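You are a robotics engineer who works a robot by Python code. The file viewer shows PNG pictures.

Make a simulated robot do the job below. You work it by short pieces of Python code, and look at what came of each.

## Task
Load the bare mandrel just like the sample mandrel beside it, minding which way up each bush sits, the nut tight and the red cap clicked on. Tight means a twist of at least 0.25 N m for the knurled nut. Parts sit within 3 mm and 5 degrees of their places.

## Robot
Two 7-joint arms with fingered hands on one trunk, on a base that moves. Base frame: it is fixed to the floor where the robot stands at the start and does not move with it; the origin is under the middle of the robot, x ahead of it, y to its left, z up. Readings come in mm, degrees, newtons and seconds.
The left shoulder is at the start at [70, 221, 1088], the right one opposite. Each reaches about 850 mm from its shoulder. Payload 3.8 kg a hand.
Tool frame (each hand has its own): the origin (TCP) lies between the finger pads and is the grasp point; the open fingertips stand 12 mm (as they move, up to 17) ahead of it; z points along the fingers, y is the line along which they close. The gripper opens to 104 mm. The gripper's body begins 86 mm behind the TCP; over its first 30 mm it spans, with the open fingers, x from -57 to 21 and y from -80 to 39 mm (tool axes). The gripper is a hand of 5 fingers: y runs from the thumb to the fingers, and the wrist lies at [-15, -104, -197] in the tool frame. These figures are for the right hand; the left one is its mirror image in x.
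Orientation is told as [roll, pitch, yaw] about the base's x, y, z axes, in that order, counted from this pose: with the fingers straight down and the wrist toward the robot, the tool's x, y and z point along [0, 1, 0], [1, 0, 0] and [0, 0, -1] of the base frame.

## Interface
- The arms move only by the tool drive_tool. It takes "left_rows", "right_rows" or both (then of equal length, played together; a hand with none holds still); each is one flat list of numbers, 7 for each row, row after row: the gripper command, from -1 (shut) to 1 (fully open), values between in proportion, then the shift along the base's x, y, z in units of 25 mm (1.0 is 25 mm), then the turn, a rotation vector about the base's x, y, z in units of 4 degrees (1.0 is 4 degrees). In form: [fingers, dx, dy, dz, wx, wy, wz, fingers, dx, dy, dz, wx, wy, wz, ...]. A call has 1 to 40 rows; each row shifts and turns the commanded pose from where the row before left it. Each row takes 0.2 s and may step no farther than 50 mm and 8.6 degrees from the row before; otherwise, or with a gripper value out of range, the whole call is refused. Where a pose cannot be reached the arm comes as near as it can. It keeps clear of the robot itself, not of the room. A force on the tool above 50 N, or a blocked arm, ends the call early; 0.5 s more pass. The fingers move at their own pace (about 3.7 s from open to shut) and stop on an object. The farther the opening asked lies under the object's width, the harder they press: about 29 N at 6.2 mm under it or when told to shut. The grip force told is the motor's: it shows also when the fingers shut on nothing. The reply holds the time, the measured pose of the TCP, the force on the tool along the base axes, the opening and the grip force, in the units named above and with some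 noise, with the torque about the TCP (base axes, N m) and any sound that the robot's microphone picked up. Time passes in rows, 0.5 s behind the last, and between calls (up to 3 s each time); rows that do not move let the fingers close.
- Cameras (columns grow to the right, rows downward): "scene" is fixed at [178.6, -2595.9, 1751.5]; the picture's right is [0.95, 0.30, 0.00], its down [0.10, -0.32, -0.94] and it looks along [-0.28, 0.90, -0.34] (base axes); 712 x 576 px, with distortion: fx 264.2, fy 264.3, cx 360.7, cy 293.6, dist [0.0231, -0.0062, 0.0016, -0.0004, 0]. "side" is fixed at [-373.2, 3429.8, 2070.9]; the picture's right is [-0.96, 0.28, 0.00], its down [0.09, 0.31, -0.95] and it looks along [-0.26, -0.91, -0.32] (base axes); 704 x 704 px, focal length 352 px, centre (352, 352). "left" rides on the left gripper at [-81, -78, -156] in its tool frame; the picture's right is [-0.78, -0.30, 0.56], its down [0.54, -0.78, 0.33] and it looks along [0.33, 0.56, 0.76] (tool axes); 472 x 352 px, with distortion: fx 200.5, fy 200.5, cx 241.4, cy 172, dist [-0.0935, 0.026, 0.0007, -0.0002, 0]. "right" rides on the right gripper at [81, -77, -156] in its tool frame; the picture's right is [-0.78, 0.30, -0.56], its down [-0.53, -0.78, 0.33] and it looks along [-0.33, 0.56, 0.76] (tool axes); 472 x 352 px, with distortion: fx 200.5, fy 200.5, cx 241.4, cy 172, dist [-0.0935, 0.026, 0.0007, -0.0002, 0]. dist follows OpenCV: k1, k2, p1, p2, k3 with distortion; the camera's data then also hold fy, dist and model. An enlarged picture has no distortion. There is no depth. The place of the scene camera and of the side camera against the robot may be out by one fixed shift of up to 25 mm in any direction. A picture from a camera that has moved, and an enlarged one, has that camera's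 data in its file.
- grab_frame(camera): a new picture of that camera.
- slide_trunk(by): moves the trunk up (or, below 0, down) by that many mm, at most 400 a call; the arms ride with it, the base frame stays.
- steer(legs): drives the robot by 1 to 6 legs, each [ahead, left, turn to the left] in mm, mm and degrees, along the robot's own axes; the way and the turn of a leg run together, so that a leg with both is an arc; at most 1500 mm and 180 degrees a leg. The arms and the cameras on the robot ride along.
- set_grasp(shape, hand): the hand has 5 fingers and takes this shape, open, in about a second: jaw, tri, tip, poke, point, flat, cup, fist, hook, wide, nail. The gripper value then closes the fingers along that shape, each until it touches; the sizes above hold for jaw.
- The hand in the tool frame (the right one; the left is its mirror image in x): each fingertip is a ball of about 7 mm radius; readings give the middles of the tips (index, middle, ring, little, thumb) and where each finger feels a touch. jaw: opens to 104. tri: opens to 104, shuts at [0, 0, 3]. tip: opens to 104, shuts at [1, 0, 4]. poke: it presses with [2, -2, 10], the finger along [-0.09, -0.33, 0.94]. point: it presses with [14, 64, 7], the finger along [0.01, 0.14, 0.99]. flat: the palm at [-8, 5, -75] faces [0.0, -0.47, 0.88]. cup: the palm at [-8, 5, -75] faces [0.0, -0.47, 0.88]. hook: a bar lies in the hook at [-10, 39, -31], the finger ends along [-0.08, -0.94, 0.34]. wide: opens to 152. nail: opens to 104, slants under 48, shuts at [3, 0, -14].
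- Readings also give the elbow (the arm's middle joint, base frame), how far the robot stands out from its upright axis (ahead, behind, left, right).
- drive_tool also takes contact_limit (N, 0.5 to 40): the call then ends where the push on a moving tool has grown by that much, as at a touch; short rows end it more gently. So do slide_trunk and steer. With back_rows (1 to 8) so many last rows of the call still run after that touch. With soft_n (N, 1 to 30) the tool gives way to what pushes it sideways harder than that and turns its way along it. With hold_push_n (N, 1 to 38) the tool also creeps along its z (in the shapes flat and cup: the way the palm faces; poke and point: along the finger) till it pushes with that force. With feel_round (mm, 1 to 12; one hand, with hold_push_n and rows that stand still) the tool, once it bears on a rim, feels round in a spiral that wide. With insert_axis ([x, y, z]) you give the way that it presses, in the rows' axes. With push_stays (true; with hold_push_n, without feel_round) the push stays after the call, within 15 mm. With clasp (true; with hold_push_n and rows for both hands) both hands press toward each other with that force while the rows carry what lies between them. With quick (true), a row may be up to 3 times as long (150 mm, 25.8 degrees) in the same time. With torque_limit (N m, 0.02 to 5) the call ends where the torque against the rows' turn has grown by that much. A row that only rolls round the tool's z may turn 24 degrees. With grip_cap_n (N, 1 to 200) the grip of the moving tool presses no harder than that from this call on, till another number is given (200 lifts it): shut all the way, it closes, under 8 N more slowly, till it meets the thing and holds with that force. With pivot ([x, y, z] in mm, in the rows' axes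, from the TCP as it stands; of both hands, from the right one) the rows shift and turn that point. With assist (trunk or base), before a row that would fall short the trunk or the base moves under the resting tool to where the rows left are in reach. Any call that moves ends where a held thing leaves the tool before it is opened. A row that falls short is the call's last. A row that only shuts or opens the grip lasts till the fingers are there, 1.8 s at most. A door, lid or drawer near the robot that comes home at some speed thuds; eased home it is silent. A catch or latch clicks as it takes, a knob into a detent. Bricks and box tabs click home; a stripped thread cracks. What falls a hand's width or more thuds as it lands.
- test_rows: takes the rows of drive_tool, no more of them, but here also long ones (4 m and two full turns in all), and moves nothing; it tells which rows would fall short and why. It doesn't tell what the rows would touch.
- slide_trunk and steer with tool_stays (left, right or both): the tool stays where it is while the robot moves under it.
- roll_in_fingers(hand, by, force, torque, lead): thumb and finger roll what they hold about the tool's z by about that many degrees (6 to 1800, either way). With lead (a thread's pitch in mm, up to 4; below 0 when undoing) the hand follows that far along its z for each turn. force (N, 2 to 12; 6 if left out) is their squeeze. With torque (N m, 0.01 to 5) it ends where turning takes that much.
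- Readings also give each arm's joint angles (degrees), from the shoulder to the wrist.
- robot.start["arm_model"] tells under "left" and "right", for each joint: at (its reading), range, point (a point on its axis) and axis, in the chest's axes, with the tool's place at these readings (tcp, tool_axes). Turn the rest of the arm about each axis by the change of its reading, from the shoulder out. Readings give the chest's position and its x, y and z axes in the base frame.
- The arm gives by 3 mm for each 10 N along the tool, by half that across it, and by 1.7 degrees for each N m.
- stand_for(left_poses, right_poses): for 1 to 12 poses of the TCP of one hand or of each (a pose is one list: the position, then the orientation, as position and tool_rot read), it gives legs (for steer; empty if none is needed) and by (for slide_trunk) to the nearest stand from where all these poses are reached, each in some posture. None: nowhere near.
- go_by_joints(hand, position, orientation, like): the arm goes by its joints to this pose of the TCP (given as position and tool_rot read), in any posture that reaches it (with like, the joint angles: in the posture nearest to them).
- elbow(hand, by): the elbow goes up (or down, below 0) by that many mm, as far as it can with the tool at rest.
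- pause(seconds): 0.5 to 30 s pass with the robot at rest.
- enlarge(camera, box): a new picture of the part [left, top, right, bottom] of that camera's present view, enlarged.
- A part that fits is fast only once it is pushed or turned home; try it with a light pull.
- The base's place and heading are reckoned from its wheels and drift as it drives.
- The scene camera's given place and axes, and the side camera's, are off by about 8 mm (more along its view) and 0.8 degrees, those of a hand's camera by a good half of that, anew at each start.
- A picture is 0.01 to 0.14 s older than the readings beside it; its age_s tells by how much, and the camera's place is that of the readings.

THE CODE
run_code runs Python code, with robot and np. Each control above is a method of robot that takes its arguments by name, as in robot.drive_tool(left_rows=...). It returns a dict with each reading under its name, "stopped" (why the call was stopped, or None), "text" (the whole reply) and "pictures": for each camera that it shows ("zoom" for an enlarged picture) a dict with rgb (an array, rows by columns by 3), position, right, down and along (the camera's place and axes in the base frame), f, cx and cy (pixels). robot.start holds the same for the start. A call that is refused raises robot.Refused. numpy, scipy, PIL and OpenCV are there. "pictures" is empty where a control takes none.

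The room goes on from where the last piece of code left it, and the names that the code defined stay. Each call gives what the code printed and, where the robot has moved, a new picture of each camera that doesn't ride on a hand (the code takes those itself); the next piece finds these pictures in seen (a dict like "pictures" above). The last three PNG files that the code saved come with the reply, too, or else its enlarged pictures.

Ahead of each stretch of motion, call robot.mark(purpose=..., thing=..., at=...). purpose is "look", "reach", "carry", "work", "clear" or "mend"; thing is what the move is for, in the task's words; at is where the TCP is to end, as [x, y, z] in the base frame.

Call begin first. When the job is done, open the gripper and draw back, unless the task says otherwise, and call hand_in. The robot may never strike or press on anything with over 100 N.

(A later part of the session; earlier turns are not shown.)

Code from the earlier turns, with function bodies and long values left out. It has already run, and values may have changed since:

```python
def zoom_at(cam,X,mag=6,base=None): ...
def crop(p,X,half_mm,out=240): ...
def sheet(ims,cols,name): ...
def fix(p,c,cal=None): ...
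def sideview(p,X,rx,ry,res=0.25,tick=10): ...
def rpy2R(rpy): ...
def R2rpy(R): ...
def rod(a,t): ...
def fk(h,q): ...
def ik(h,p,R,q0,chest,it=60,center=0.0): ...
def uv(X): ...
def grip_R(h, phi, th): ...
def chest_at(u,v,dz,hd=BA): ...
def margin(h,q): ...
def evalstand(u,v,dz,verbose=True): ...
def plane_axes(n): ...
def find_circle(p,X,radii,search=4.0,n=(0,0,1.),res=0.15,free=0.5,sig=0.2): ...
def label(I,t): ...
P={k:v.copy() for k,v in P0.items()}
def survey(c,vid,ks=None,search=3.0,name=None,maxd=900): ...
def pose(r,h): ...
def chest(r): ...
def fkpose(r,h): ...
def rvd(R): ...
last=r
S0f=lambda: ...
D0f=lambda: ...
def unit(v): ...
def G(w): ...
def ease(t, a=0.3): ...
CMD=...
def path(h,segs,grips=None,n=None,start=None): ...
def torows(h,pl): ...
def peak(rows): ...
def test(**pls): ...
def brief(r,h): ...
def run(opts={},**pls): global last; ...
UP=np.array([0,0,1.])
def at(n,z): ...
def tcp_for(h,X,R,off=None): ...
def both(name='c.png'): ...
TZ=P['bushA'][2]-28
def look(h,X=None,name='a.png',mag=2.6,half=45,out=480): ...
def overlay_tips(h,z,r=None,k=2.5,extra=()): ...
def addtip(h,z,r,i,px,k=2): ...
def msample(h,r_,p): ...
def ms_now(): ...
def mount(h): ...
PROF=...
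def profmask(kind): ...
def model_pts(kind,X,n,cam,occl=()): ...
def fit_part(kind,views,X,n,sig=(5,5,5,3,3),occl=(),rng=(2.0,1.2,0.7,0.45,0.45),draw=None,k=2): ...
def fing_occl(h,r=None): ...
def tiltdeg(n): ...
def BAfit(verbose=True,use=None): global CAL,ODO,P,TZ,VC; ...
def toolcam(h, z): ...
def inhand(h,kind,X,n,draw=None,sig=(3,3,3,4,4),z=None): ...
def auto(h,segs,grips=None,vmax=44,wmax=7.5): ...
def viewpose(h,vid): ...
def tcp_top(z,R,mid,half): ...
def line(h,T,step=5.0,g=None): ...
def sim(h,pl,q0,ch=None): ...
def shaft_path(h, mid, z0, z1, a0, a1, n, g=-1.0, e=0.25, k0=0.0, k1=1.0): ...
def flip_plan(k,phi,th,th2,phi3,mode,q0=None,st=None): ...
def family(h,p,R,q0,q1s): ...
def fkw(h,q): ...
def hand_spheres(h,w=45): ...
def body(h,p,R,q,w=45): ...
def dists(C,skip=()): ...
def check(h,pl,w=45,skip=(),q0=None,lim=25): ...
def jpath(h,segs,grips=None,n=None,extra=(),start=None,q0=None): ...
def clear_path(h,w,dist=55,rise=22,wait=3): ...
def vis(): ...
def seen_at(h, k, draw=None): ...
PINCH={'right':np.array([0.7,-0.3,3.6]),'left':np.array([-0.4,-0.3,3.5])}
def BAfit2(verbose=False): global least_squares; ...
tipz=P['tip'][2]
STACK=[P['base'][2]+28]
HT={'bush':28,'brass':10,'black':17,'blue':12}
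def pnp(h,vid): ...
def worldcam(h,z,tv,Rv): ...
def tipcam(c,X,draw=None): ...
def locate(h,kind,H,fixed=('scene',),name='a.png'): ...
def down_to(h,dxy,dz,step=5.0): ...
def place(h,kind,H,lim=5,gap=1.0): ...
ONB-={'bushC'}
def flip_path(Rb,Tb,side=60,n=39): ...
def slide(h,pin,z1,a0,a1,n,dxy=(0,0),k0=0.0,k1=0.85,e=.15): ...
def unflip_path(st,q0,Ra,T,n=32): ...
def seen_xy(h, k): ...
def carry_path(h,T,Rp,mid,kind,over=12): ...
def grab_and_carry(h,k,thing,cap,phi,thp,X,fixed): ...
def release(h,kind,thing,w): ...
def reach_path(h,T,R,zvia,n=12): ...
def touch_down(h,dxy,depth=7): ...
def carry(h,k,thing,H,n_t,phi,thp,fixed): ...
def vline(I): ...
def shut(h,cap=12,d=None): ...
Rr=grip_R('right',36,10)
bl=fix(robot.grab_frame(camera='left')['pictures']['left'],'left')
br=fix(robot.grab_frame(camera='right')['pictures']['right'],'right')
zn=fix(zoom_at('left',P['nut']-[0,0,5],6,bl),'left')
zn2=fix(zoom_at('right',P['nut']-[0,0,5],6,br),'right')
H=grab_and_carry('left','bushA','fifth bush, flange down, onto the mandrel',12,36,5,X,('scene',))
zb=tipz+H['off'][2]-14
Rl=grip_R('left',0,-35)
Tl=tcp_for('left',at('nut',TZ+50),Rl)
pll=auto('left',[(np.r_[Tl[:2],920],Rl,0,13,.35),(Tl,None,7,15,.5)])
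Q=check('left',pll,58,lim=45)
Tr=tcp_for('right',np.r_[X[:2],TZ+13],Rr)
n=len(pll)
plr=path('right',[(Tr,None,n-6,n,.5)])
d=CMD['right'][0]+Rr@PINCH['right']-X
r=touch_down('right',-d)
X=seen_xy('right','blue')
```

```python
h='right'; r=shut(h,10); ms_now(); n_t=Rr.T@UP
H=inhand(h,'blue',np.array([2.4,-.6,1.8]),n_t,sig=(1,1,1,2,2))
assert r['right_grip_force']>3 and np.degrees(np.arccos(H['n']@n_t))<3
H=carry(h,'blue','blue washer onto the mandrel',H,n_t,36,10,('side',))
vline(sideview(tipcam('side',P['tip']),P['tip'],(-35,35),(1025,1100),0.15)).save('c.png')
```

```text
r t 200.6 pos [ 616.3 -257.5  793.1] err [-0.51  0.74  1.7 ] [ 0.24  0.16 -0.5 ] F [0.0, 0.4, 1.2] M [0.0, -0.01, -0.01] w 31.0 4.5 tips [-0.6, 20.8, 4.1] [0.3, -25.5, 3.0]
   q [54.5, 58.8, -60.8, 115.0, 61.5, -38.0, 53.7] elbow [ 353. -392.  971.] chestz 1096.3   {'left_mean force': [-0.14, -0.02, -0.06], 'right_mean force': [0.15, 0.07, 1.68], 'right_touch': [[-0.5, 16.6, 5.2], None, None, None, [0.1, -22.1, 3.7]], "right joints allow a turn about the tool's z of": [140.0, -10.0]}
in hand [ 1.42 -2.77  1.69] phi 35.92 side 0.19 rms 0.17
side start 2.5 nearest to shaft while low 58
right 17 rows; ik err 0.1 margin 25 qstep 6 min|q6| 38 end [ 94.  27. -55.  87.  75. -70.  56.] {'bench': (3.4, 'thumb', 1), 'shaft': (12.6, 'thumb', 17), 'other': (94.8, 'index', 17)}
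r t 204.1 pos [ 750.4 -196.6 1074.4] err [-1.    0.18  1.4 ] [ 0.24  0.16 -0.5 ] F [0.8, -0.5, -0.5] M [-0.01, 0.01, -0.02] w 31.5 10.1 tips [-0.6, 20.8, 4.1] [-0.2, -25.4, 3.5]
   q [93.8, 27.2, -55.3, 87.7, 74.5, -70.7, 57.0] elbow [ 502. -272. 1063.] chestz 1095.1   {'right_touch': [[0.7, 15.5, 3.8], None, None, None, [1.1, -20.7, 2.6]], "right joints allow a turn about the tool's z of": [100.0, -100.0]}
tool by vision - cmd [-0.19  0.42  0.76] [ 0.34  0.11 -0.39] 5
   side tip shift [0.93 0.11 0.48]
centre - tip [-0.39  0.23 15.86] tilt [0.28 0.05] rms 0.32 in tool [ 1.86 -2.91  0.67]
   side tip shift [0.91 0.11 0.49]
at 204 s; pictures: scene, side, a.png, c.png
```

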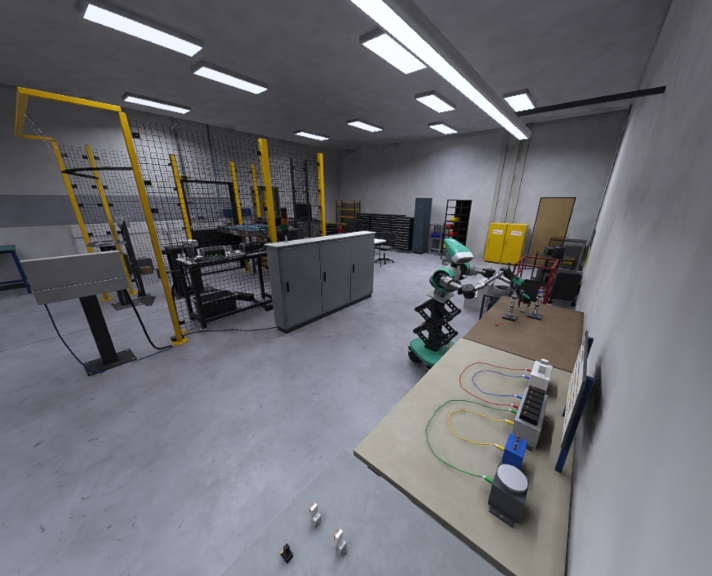

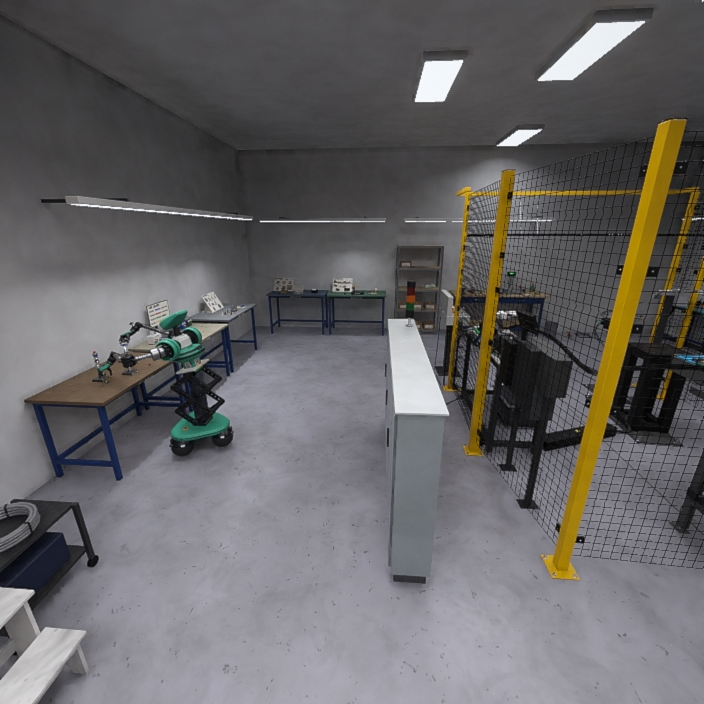

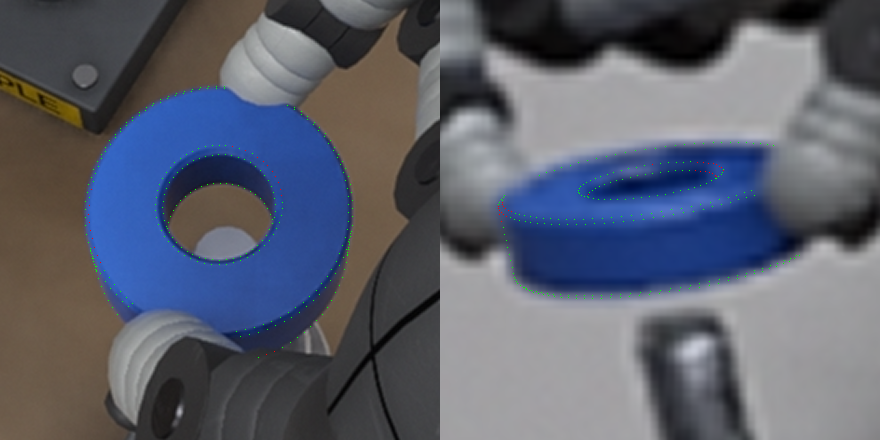

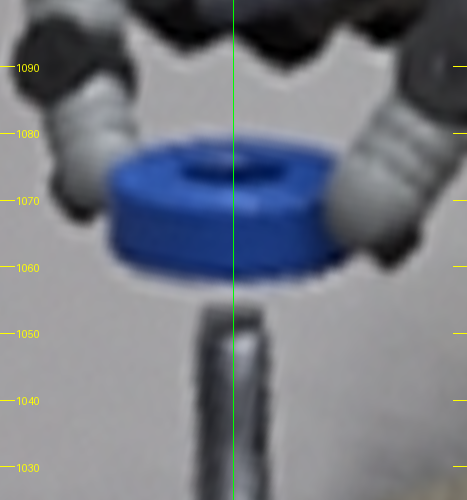

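```python
zb=tipz+H['off'][2]-6
r=run({'contact_limit':5},right=down_to(h,-H['off'],STACK[-1]+1.2-zb)); assert np.linalg.norm(r['right_wrist_force'])<6 and not r['stopped']
look(h,mag=3,half=45,name='b.png')
STACK.append(STACK[-1]+12)
p,R,_=CMD[h]; Rr=grip_R(h,36,20); Tr=at('cap',1035)
pl=auto(h,[(p-55*unit(np.r_[R[:2,2],0])+[0,0,15],None,3,9,.5),(Tr,Rr,6,14,.45)],{1:G(56),10:G(40)}); check(h,pl,56)
robot.mark(purpose='clear',thing='blue washer',at=Tr.tolist()); r=run(right=pl); ms_now()
PROF['nut']=[(6.2,-.7),(6.9,0),(18.3,0),(19.2,-.9),(19.2,-11.3),(12,-11.5),(12,-15.3),(6.2,-15.3)]; HT['nut']=15.4
dr=[]; X=seen_at('left','nut',dr); X=seen_xy('left','nut'); sheet(dr,1,'a.png'); both()
```

```text
r t 206.9 pos [ 750.9 -196.8 1021.1] err [-0.89  0.2   0.52] [ 0.22  0.06 -0.5 ] F [0.2, 0.2, 0.5] M [0.0, 0.0, 0.0] w 31.6 10.0 tips [-0.6, 20.8, 4.1] [1.2, -26.3, 2.8]
   q [87.6, 29.3, -56.6, 91.3, 71.2, -66.2, 57.0] elbow [ 490. -279. 1036.] chestz 1095.1   {'right_touch': [[0.3, 16.3, 4.0], None, None, None, [1.8, -19.5, 3.4]], "right joints allow a turn about the tool's z of": [100.0, -100.0]}
right 14 rows; ik err 0.0 margin 41 qstep 6 min|q6| 66 end [ 77.  58. -40.  95. 102. -74.  23.] {'shaft': (11.9, 'curl', 1), 'stack': (4.3, 'thumb', 1), 'other': (71.5, 'index', 1)}
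r t 211.2 pos [ 621.  -382.3 1034.1] err [-0.31  0.43 -0.9 ] [ 0.1 -0.  -0.4] F [-0.4, -1.6, 0.9] M [0.02, 0.0, -0.03] w 39.1 0.1 tips [0.8, 28.0, 4.2] [0.6, -28.2, 3.1]
   q [77.2, 58.8, -40.9, 95.6, 102.2, -73.6, 22.9] elbow [ 387. -396. 1036.] chestz 1095.4   {"right joints allow a turn about the tool's z of": [130.0, -90.0]}
in hand [-1.23  0.04 39.01] phi -0.02 side -0.02 rms 0.21
   nut offset [ 0.53 -0.73 -1.25]
in hand [-1.21  0.05 39.05] phi -0.02 side -0.02 rms 0.22
   nut offset [ 0.53 -0.7  -1.29]
   on plane [ 0.01 -1.63  0.5 ]
at 211 s; pictures: scene, side, b.png, a.png, c.png
```

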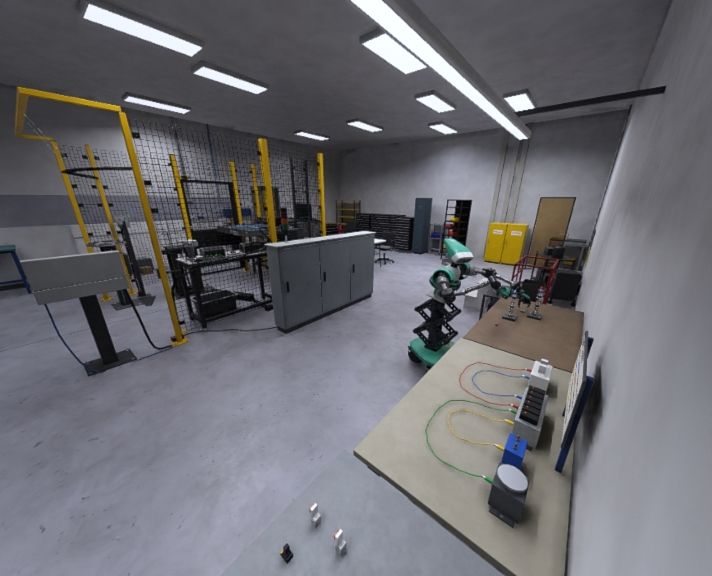

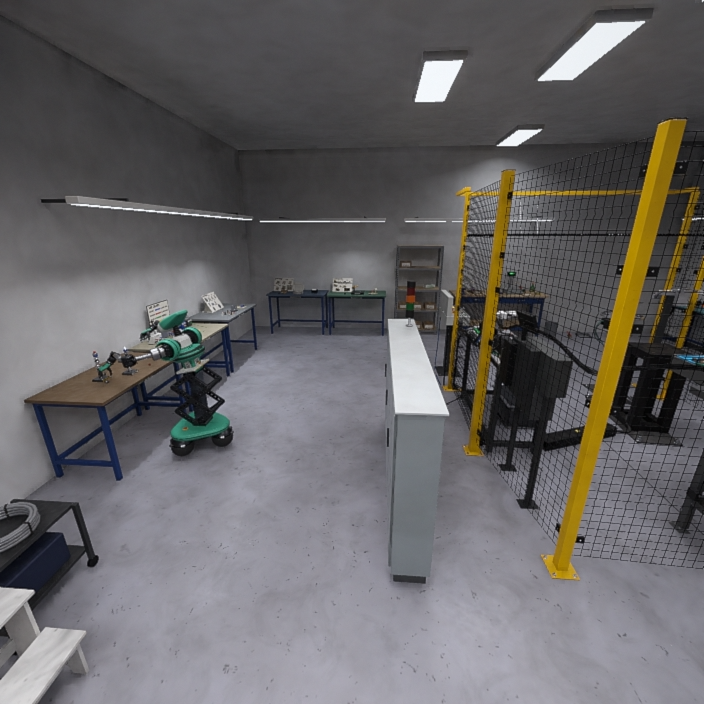

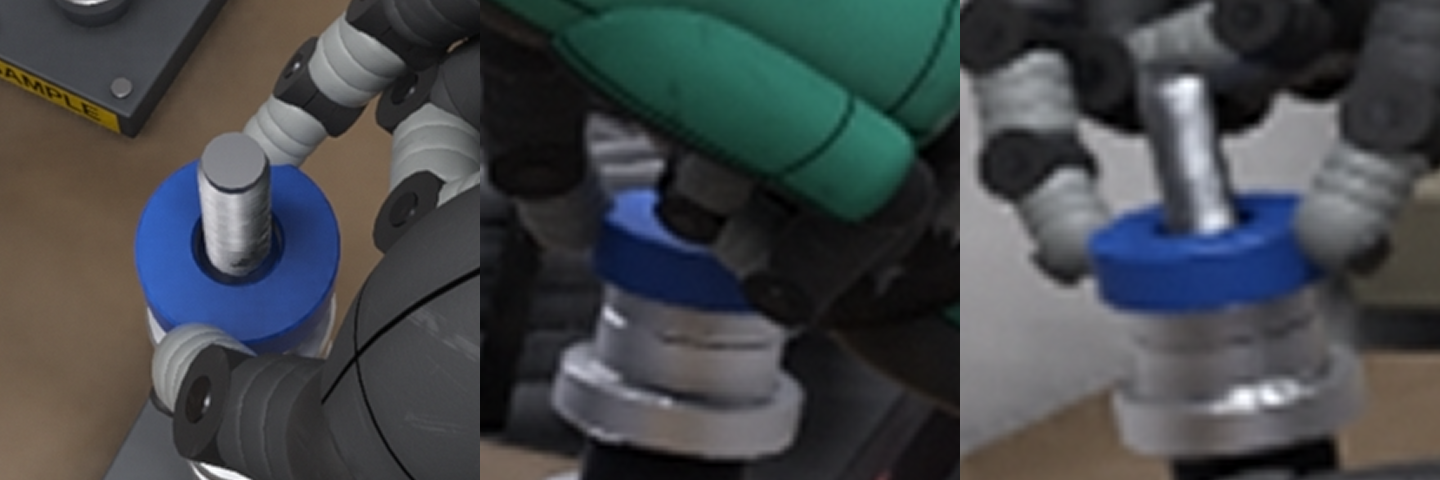

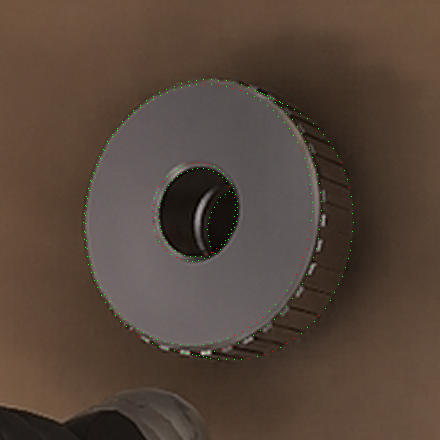

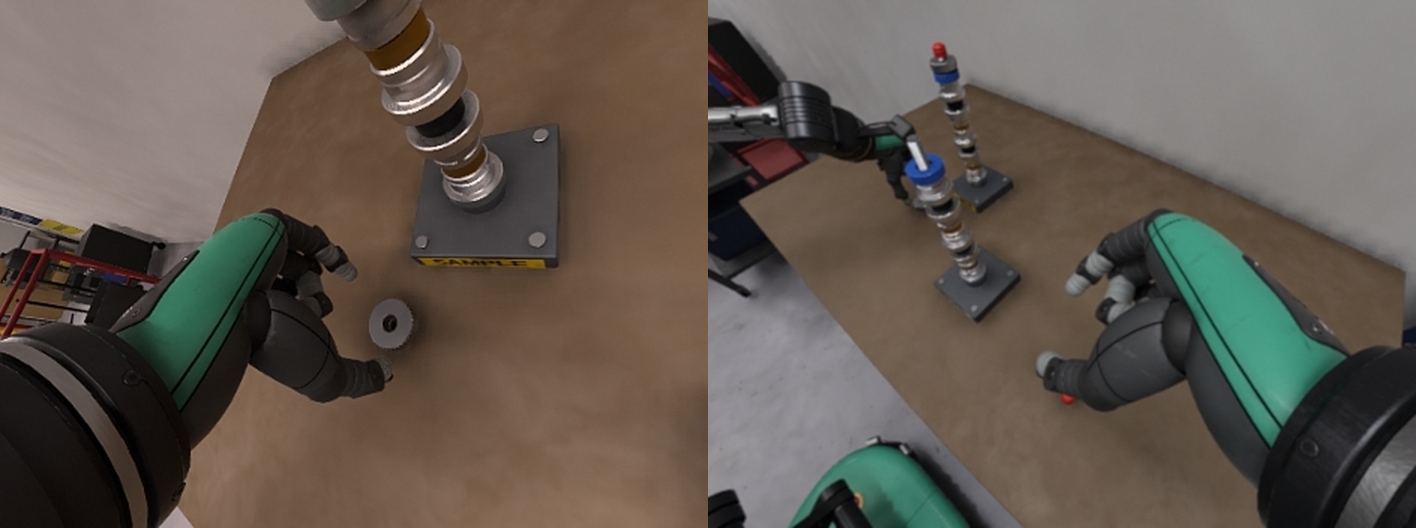

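```python
def compare(name='b.png',c='scene'):
    ims=[]
    for k in('tip','scap'):
        z=fix(zoom_at(c,at(k,930),7,S0f() if c=='scene' else D0f()),c); ims.append(sideview(z,P[k],(-35,35),(795,1070),0.25))
    return ims
P['scap'][:2]=np.mean([P['screw%d'%i][:2] for i in range(4,8)],0)
sheet(compare()+compare(c='side'),4,'b.png')
h='left'; Tl=tcp_for(h,at('nut',TZ+10.5)+[0.4,-0.9,0],Rl)
robot.mark(purpose='reach',thing='knurled nut',at=Tl.tolist())
r=run(left=path(h,[(Tl,None,0,6,.5)])); ms_now()
X=seen_at(h,'nut'); print('pinch - axis',CMD[h][0]+Rl@PINCH[h]-X); zs=look(h,mag=2.4,half=50)
```

```text
l t 212.6 pos [889.1  -2.6 795.6] err [0.62 1.02 1.54] [ 0.29  0.07 -0.4 ] F [1.0, 0.0, -0.1] M [0.01, 0.03, 0.0] w 58.3 0.0 tips [0.1, 34.8, 4.2] [0.0, -36.3, 2.6]
   q [89.4, 43.1, -86.9, 82.5, 44.5, -76.0, 82.2] elbow [ 470.  461. 1039.] chestz 1095.4   {"left joints allow a turn about the tool's z of": [120.0, -70.0]}
in hand [-0.68 -0.3  -0.66] phi 0.01 side -0.04 rms 0.19
   nut offset [ 0.46 -1.18 -1.08]
pinch - axis [-0.06  0.28 -4.16]
at 213 s; pictures: scene, side, b.png, a.png
```

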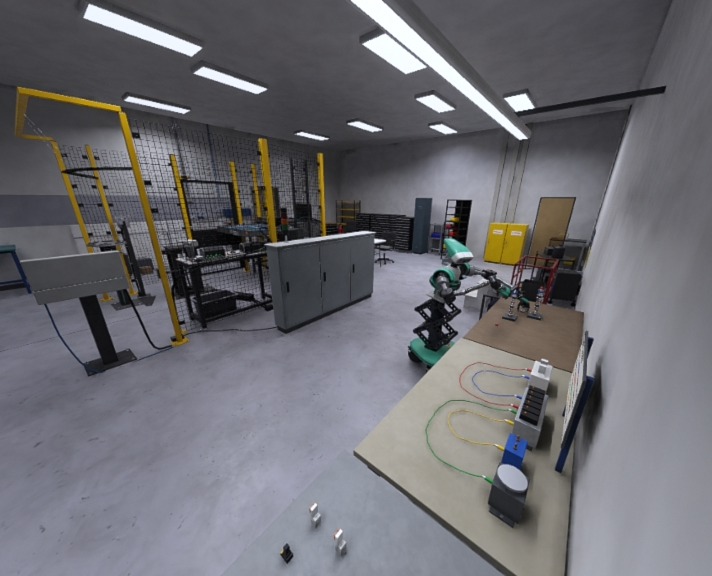

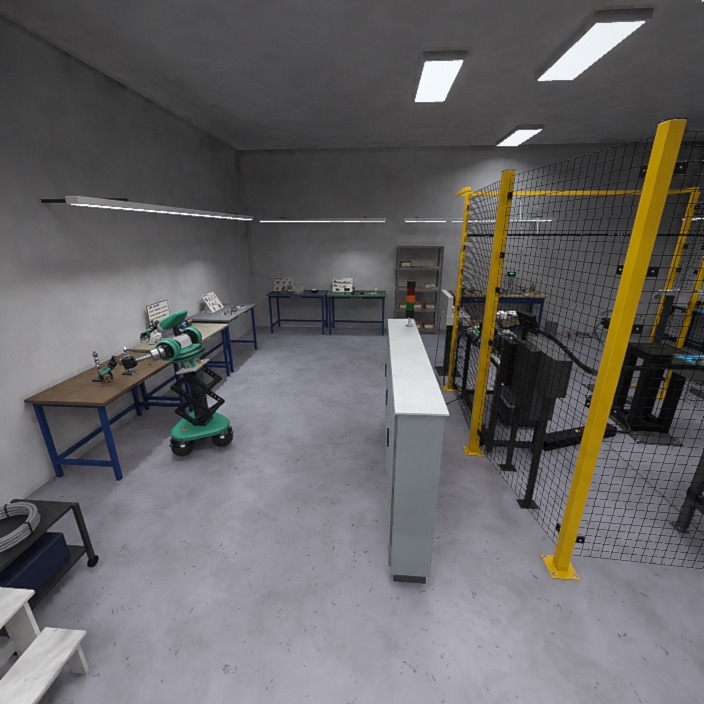

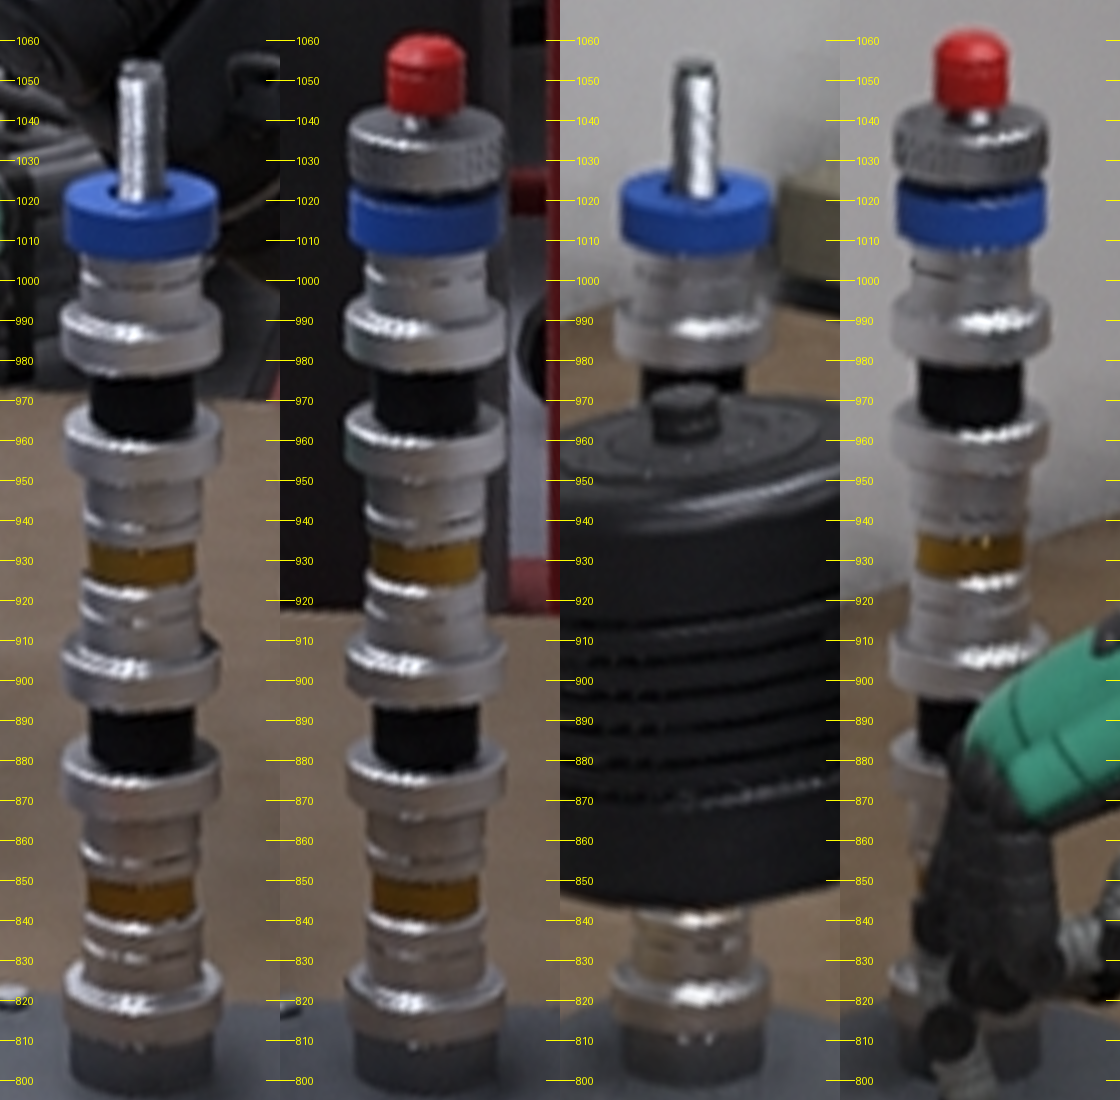

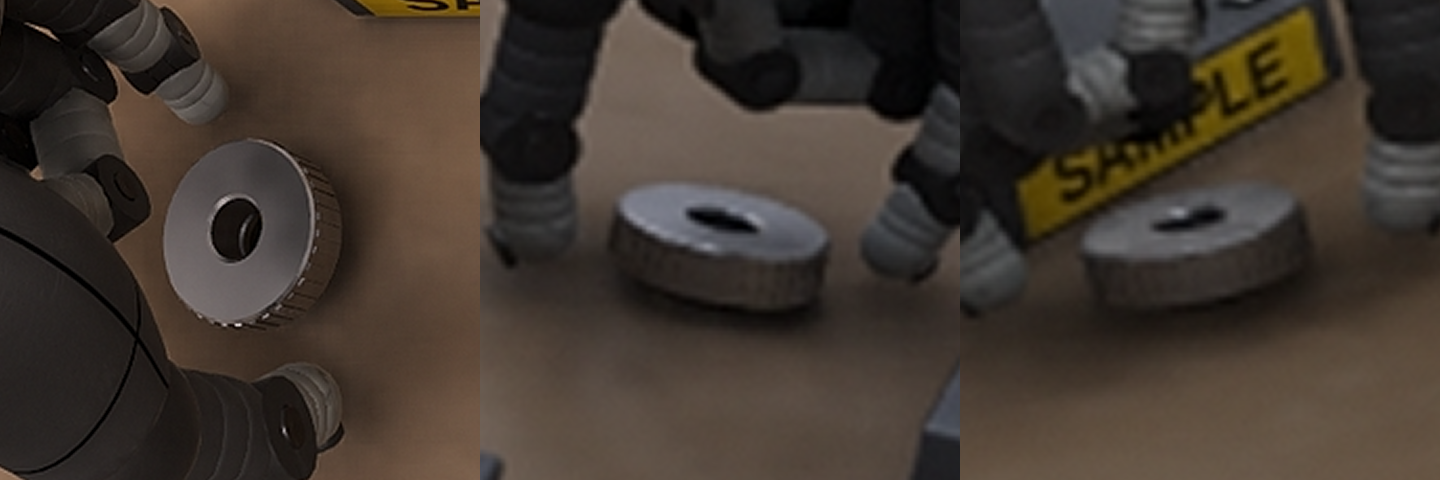

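```python
r=shut(h,10); ms_now(); n_t=Rl.T@UP; CMD[h][0]=CMD[h][0]+[0,0.6,0.8]
H=inhand(h,'nut',np.array([-.7,-.5,-.7]),n_t,sig=(1,1,1,2,2)); Hn=H
ONB.discard('nut'); Rp=grip_R(h,0,15); mid=H['X']-7.7*n_t
pl=carry_path(h,at('tip',tipz+7.7+6)-Rp@mid,Rp,mid,'nut'); Q=check(h,pl,34,lim=60); test(left=pl)
```

```text
l t 214.5 pos [889.3  -2.5 795.9] err [0.82 1.12 1.84] [ 0.29  0.07 -0.4 ] F [-0.3, 0.4, 0.7] M [0.03, 0.01, 0.01] w 30.3 10.6 tips [-0.7, 20.5, 4.1] [0.4, -25.6, 3.3]
   q [89.4, 43.1, -86.9, 82.5, 44.5, -76.0, 82.2] elbow [ 470.  461. 1039.] chestz 1095.4   {'left_mean force': [-0.06, 0.13, -0.13], 'left_touch': [[-0.4, 15.4, 3.9], None, None, None, [0.4, -21.0, 2.7]], 'right_mean force': [-0.28, -0.13, 0.0], "left joints allow a turn about the tool's z of": [120.0, -70.0]}
in hand [-0.66 -2.53  0.02] phi -0.08 side -0.72 rms 0.18
side start 1.0 nearest to shaft while low 71
left 18 rows; ik err 0.0 margin 25 qstep 5 min|q6| 76 end [112.  26. -72.  85.  71. -86.  43.] {'bench': (5.3, 'index', 1), 'plate_scap': (26.9, 'index', 1), 'shaft': (15.6, 'thumb', 18), 'stack': (42.6, 'index', 18), 'sample': (45.0, 'index', 6), 'other': (169.3, 'cam', 18)}
left 18 peak [43.9  5.3]
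every row is in reach
left fingertips at the last pose, as now bent (base frame): [[768.0, -208.0, 1070.0], [754.0, -186.0, 1127.0], [761.0, -172.0, 1134.0], [768.0, -163.0, 1140.0], [731.0, -180.0, 1071.0]]
at 215 s; pictures: scene, side, 830_zoom.png
```

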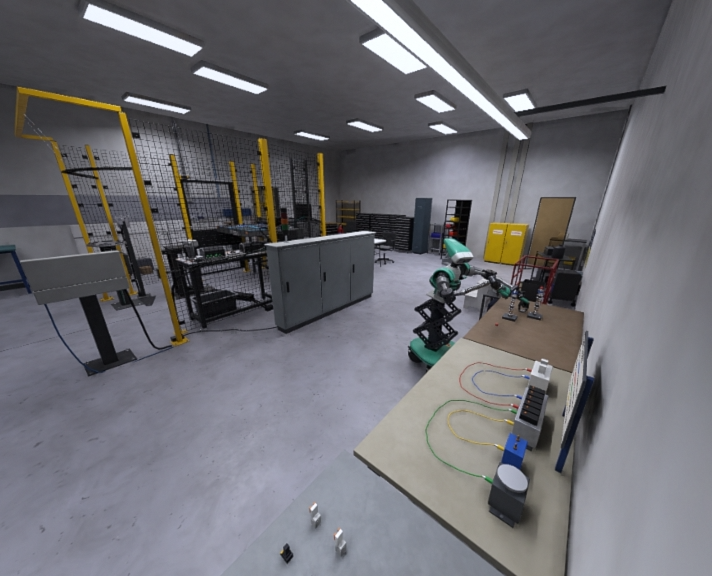

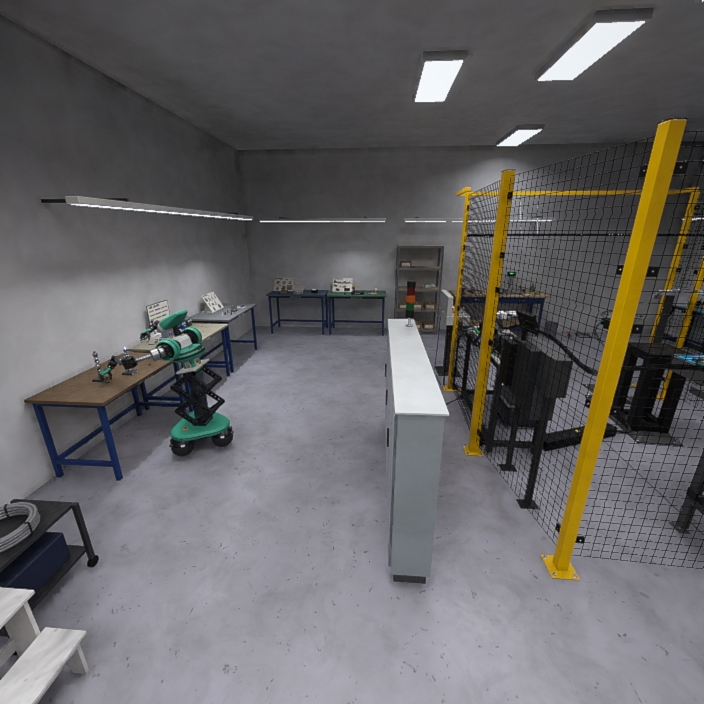

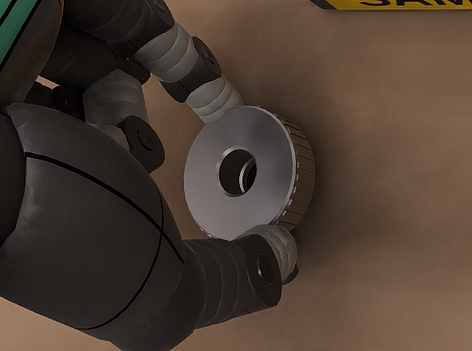

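```python
robot.mark(purpose='carry',thing='knurled nut onto the thread',at=(pl[-1][0]-[0,0,9]).tolist())
r=run(left=pl); ms_now()
H=locate(h,'nut',dict(X=Hn['X'],n=n_t),fixed=('scene',))
def rcam(X,mag=6,c='right'):
    b=fix(robot.grab_frame(camera=c)['pictures'][c],c); return fix(zoom_at(c,X,mag,b),c)
def align(kind,Xg,cams_=('left','right','scene'),name='c.png'):
    """per camera: the sideways offset of the part from the mandrel, each fitted in the same picture"""
    ims=[];A=[];b=[]
    for c in cams_:
        z=rcam(at('tip',1050),6 if np.linalg.norm(pose(last,c)[0]-P['tip'])>100 else 3.2,c) if c in('left','right') else fix(zoom_at(c,at('tip',1050),8,S0f() if c=='scene' else D0f()),c)
        ims.append(label(vline(sideview(z,P['tip'],(-28,28),(1015,1095),0.125,5)),c))
    sheet(ims,len(ims),name)
align('nut',None)
```

```text
l t 218.4 pos [ 752.2 -195.4 1074.4] err [ 0.67 -0.3   0.51] [ 0.42  0.06 -0.  ] F [-0.1, 0.0, -0.2] M [-0.02, -0.01, 0.01] w 30.3 10.4 tips [0.0, 21.2, 4.1] [0.4, -25.6, 3.3]
   q [111.3, 25.7, -71.6, 84.6, 70.2, -86.7, 42.7] elbow [ 509.  386. 1141.] chestz 1096.0   {'left_touch': [[0.0, 16.1, 3.6], None, None, None, [-0.5, -20.3, 2.6]], "left joints allow a turn about the tool's z of": [90.0, -90.0]}
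tool by vision - cmd [ 1.02 -0.    0.81] [ 0.36 -0.04 -0.01] 4
   scene tip shift [1.04 0.09 0.86]
centre - tip [ 0.99 -0.31 14.88] tilt [-0.32 -0.72] rms 0.35 in tool [-1.03 -2.39 -0.35]
at 218 s; pictures: scene, side, a.png, c.png
```

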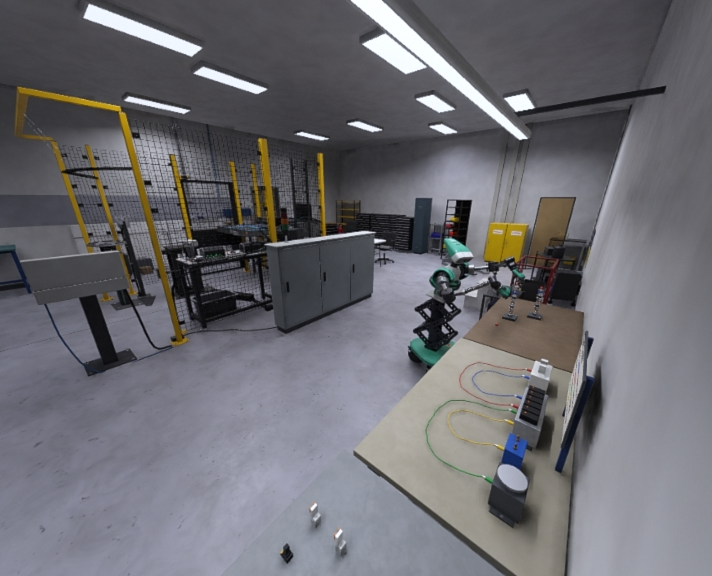

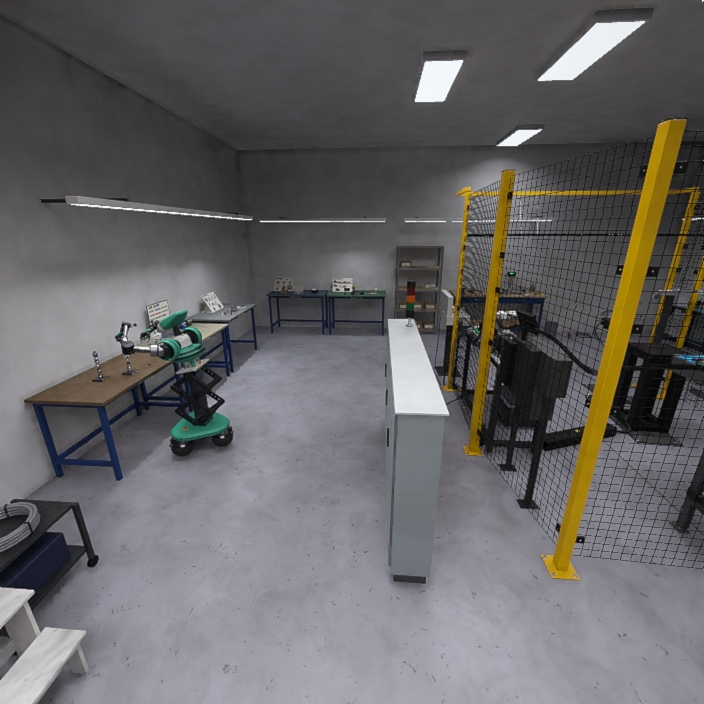

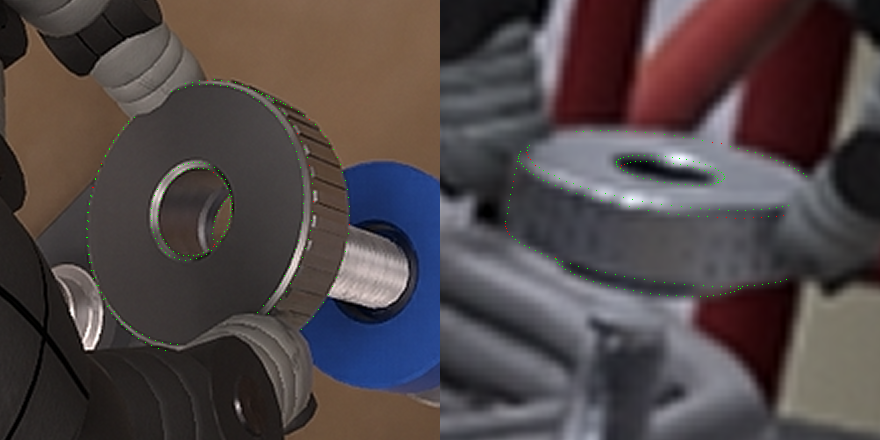

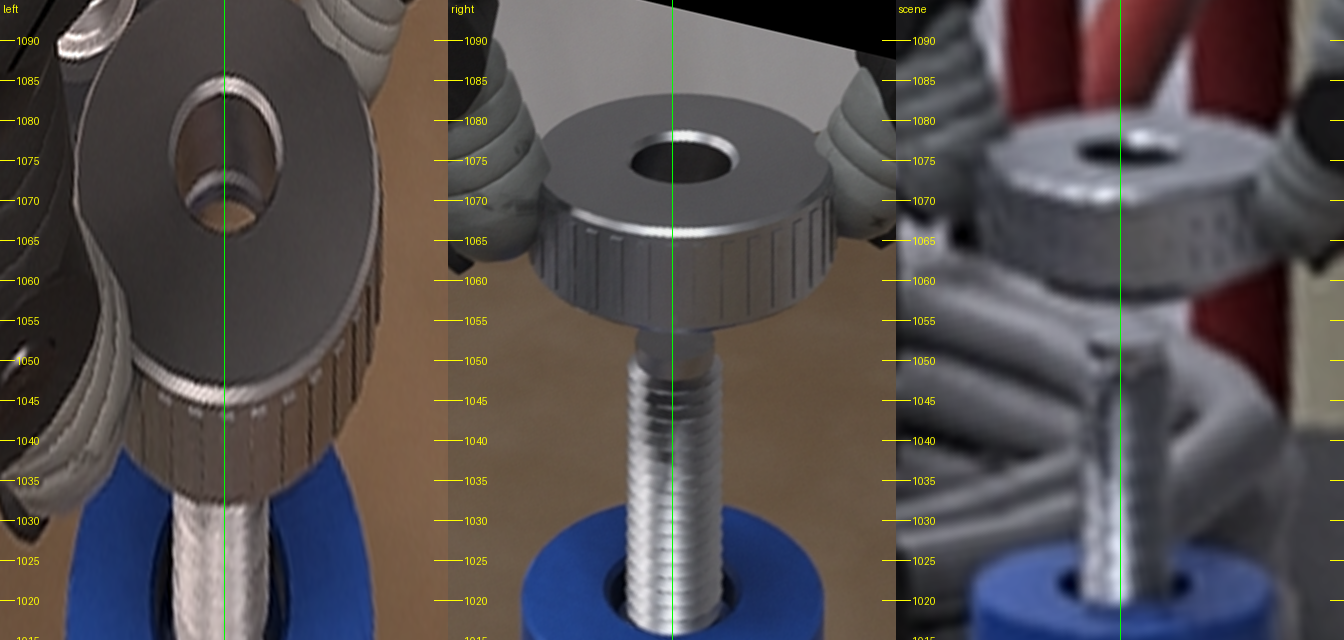

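```python
p,R,g=CMD[h]; d=np.array([-0.85,0.55,0])
pl=[(p+d+[0,0,-z],R,g) for z in [1,3,5,6.5,8,9,10,11,12,13,14,15,16,17,18]]
r=run({'contact_limit':3},left=pl)
if r['stopped']: CMD[h][0]=np.r_[CMD[h][0][:2],r['left_position'][2]-0.6]
align('nut',None)
```

```text
l t 221.8 pos [ 751.1 -194.2 1056.3] err [0.42 0.35 0.41] [ 0.24 -0.18 -0.4 ] F [-0.2, 0.5, -1.0] M [0.0, 0.0, 0.04] w 30.8 9.9 tips [0.0, 21.2, 4.1] [0.4, -25.6, 3.3]
   q [110.4, 27.2, -73.3, 87.0, 70.1, -84.7, 43.8] elbow [ 509.  393. 1135.] chestz 1095.9   {'left_touch': [[0.5, 17.0, 3.7], None, None, None, [0.9, -20.1, 2.9]], "left joints allow a turn about the tool's z of": [100.0, -100.0]}
at 222 s; pictures: scene, side, c.png
```

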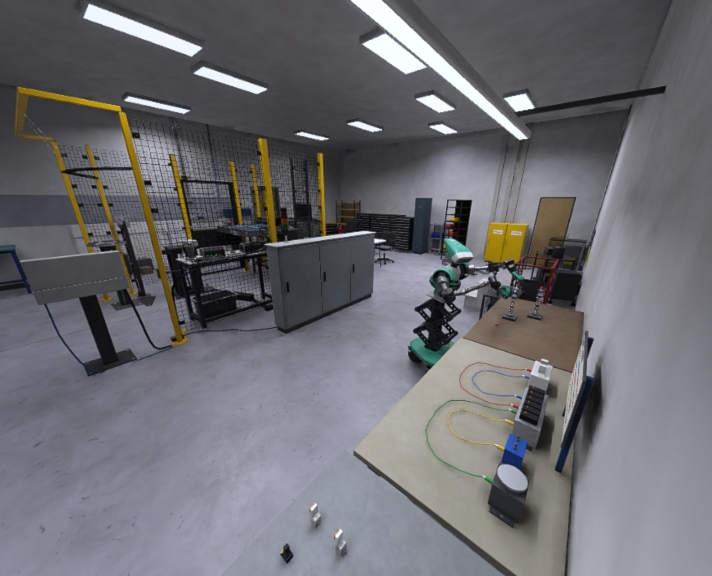

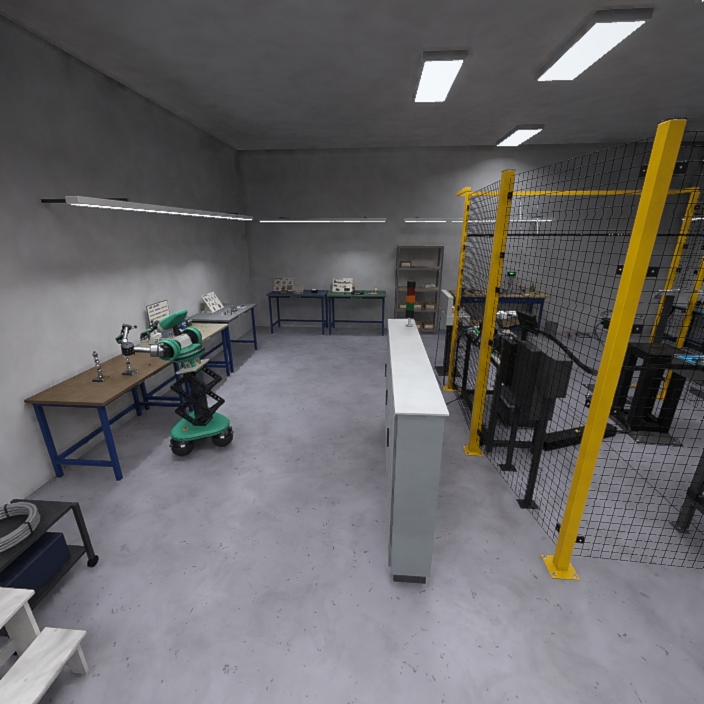

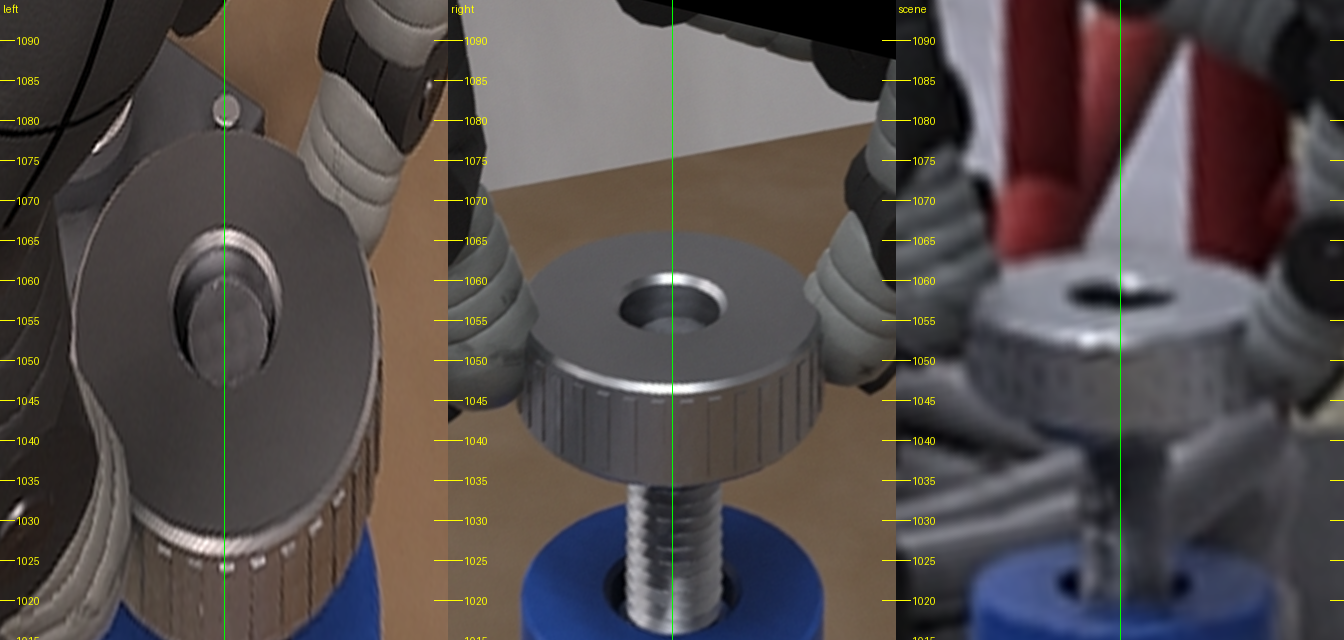

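```python
p,R,g=CMD[h]; d=np.array([0.25,0,0])
pl=[(p+d+[0,0,-z],R,g) for z in np.arange(1.2,21.7,1.2)]
r=run({'contact_limit':3},left=pl); print([l for l in r['text'].split('\n') if 'sound' in l or 'hear' in l])
if r['stopped']: CMD[h][0]=np.r_[CMD[h][0][:2],r['left_position'][2]-0.4]
align('nut',None)
```

```text
l t 224.9 pos [ 751.1 -195.6 1044.7] err [ 0.17 -1.05 10.41] [ 0.24 -0.18 -0.4 ] F [-0.9, -0.4, 0.1] M [-0.01, -0.02, 0.01] w 31.1 9.9 tips [0.0, 21.2, 4.1] [0.4, -25.6, 3.3]
   q [109.2, 27.6, -73.6, 87.8, 69.1, -83.9, 44.2] elbow [ 507.  396. 1130.] chestz 1095.9 STOP stopped in row 13 (left hand): the force on the tool changed by as much as was asked; the commanded pose now lies on the row's line, as far along as the tool got {'left_touch': [[0.4, 15.3, 4.0], None, None, None, [-0.4, -20.9, 2.7]], "left joints allow a turn about the tool's z of": [100.0, -100.0], 'stopped in row 13 (left hand)': "the force on the tool changed by as much as was asked; the commanded pose now lies on the row's line, as far along as the tool got"}
[]
at 225 s; pictures: scene, side, c.png
```

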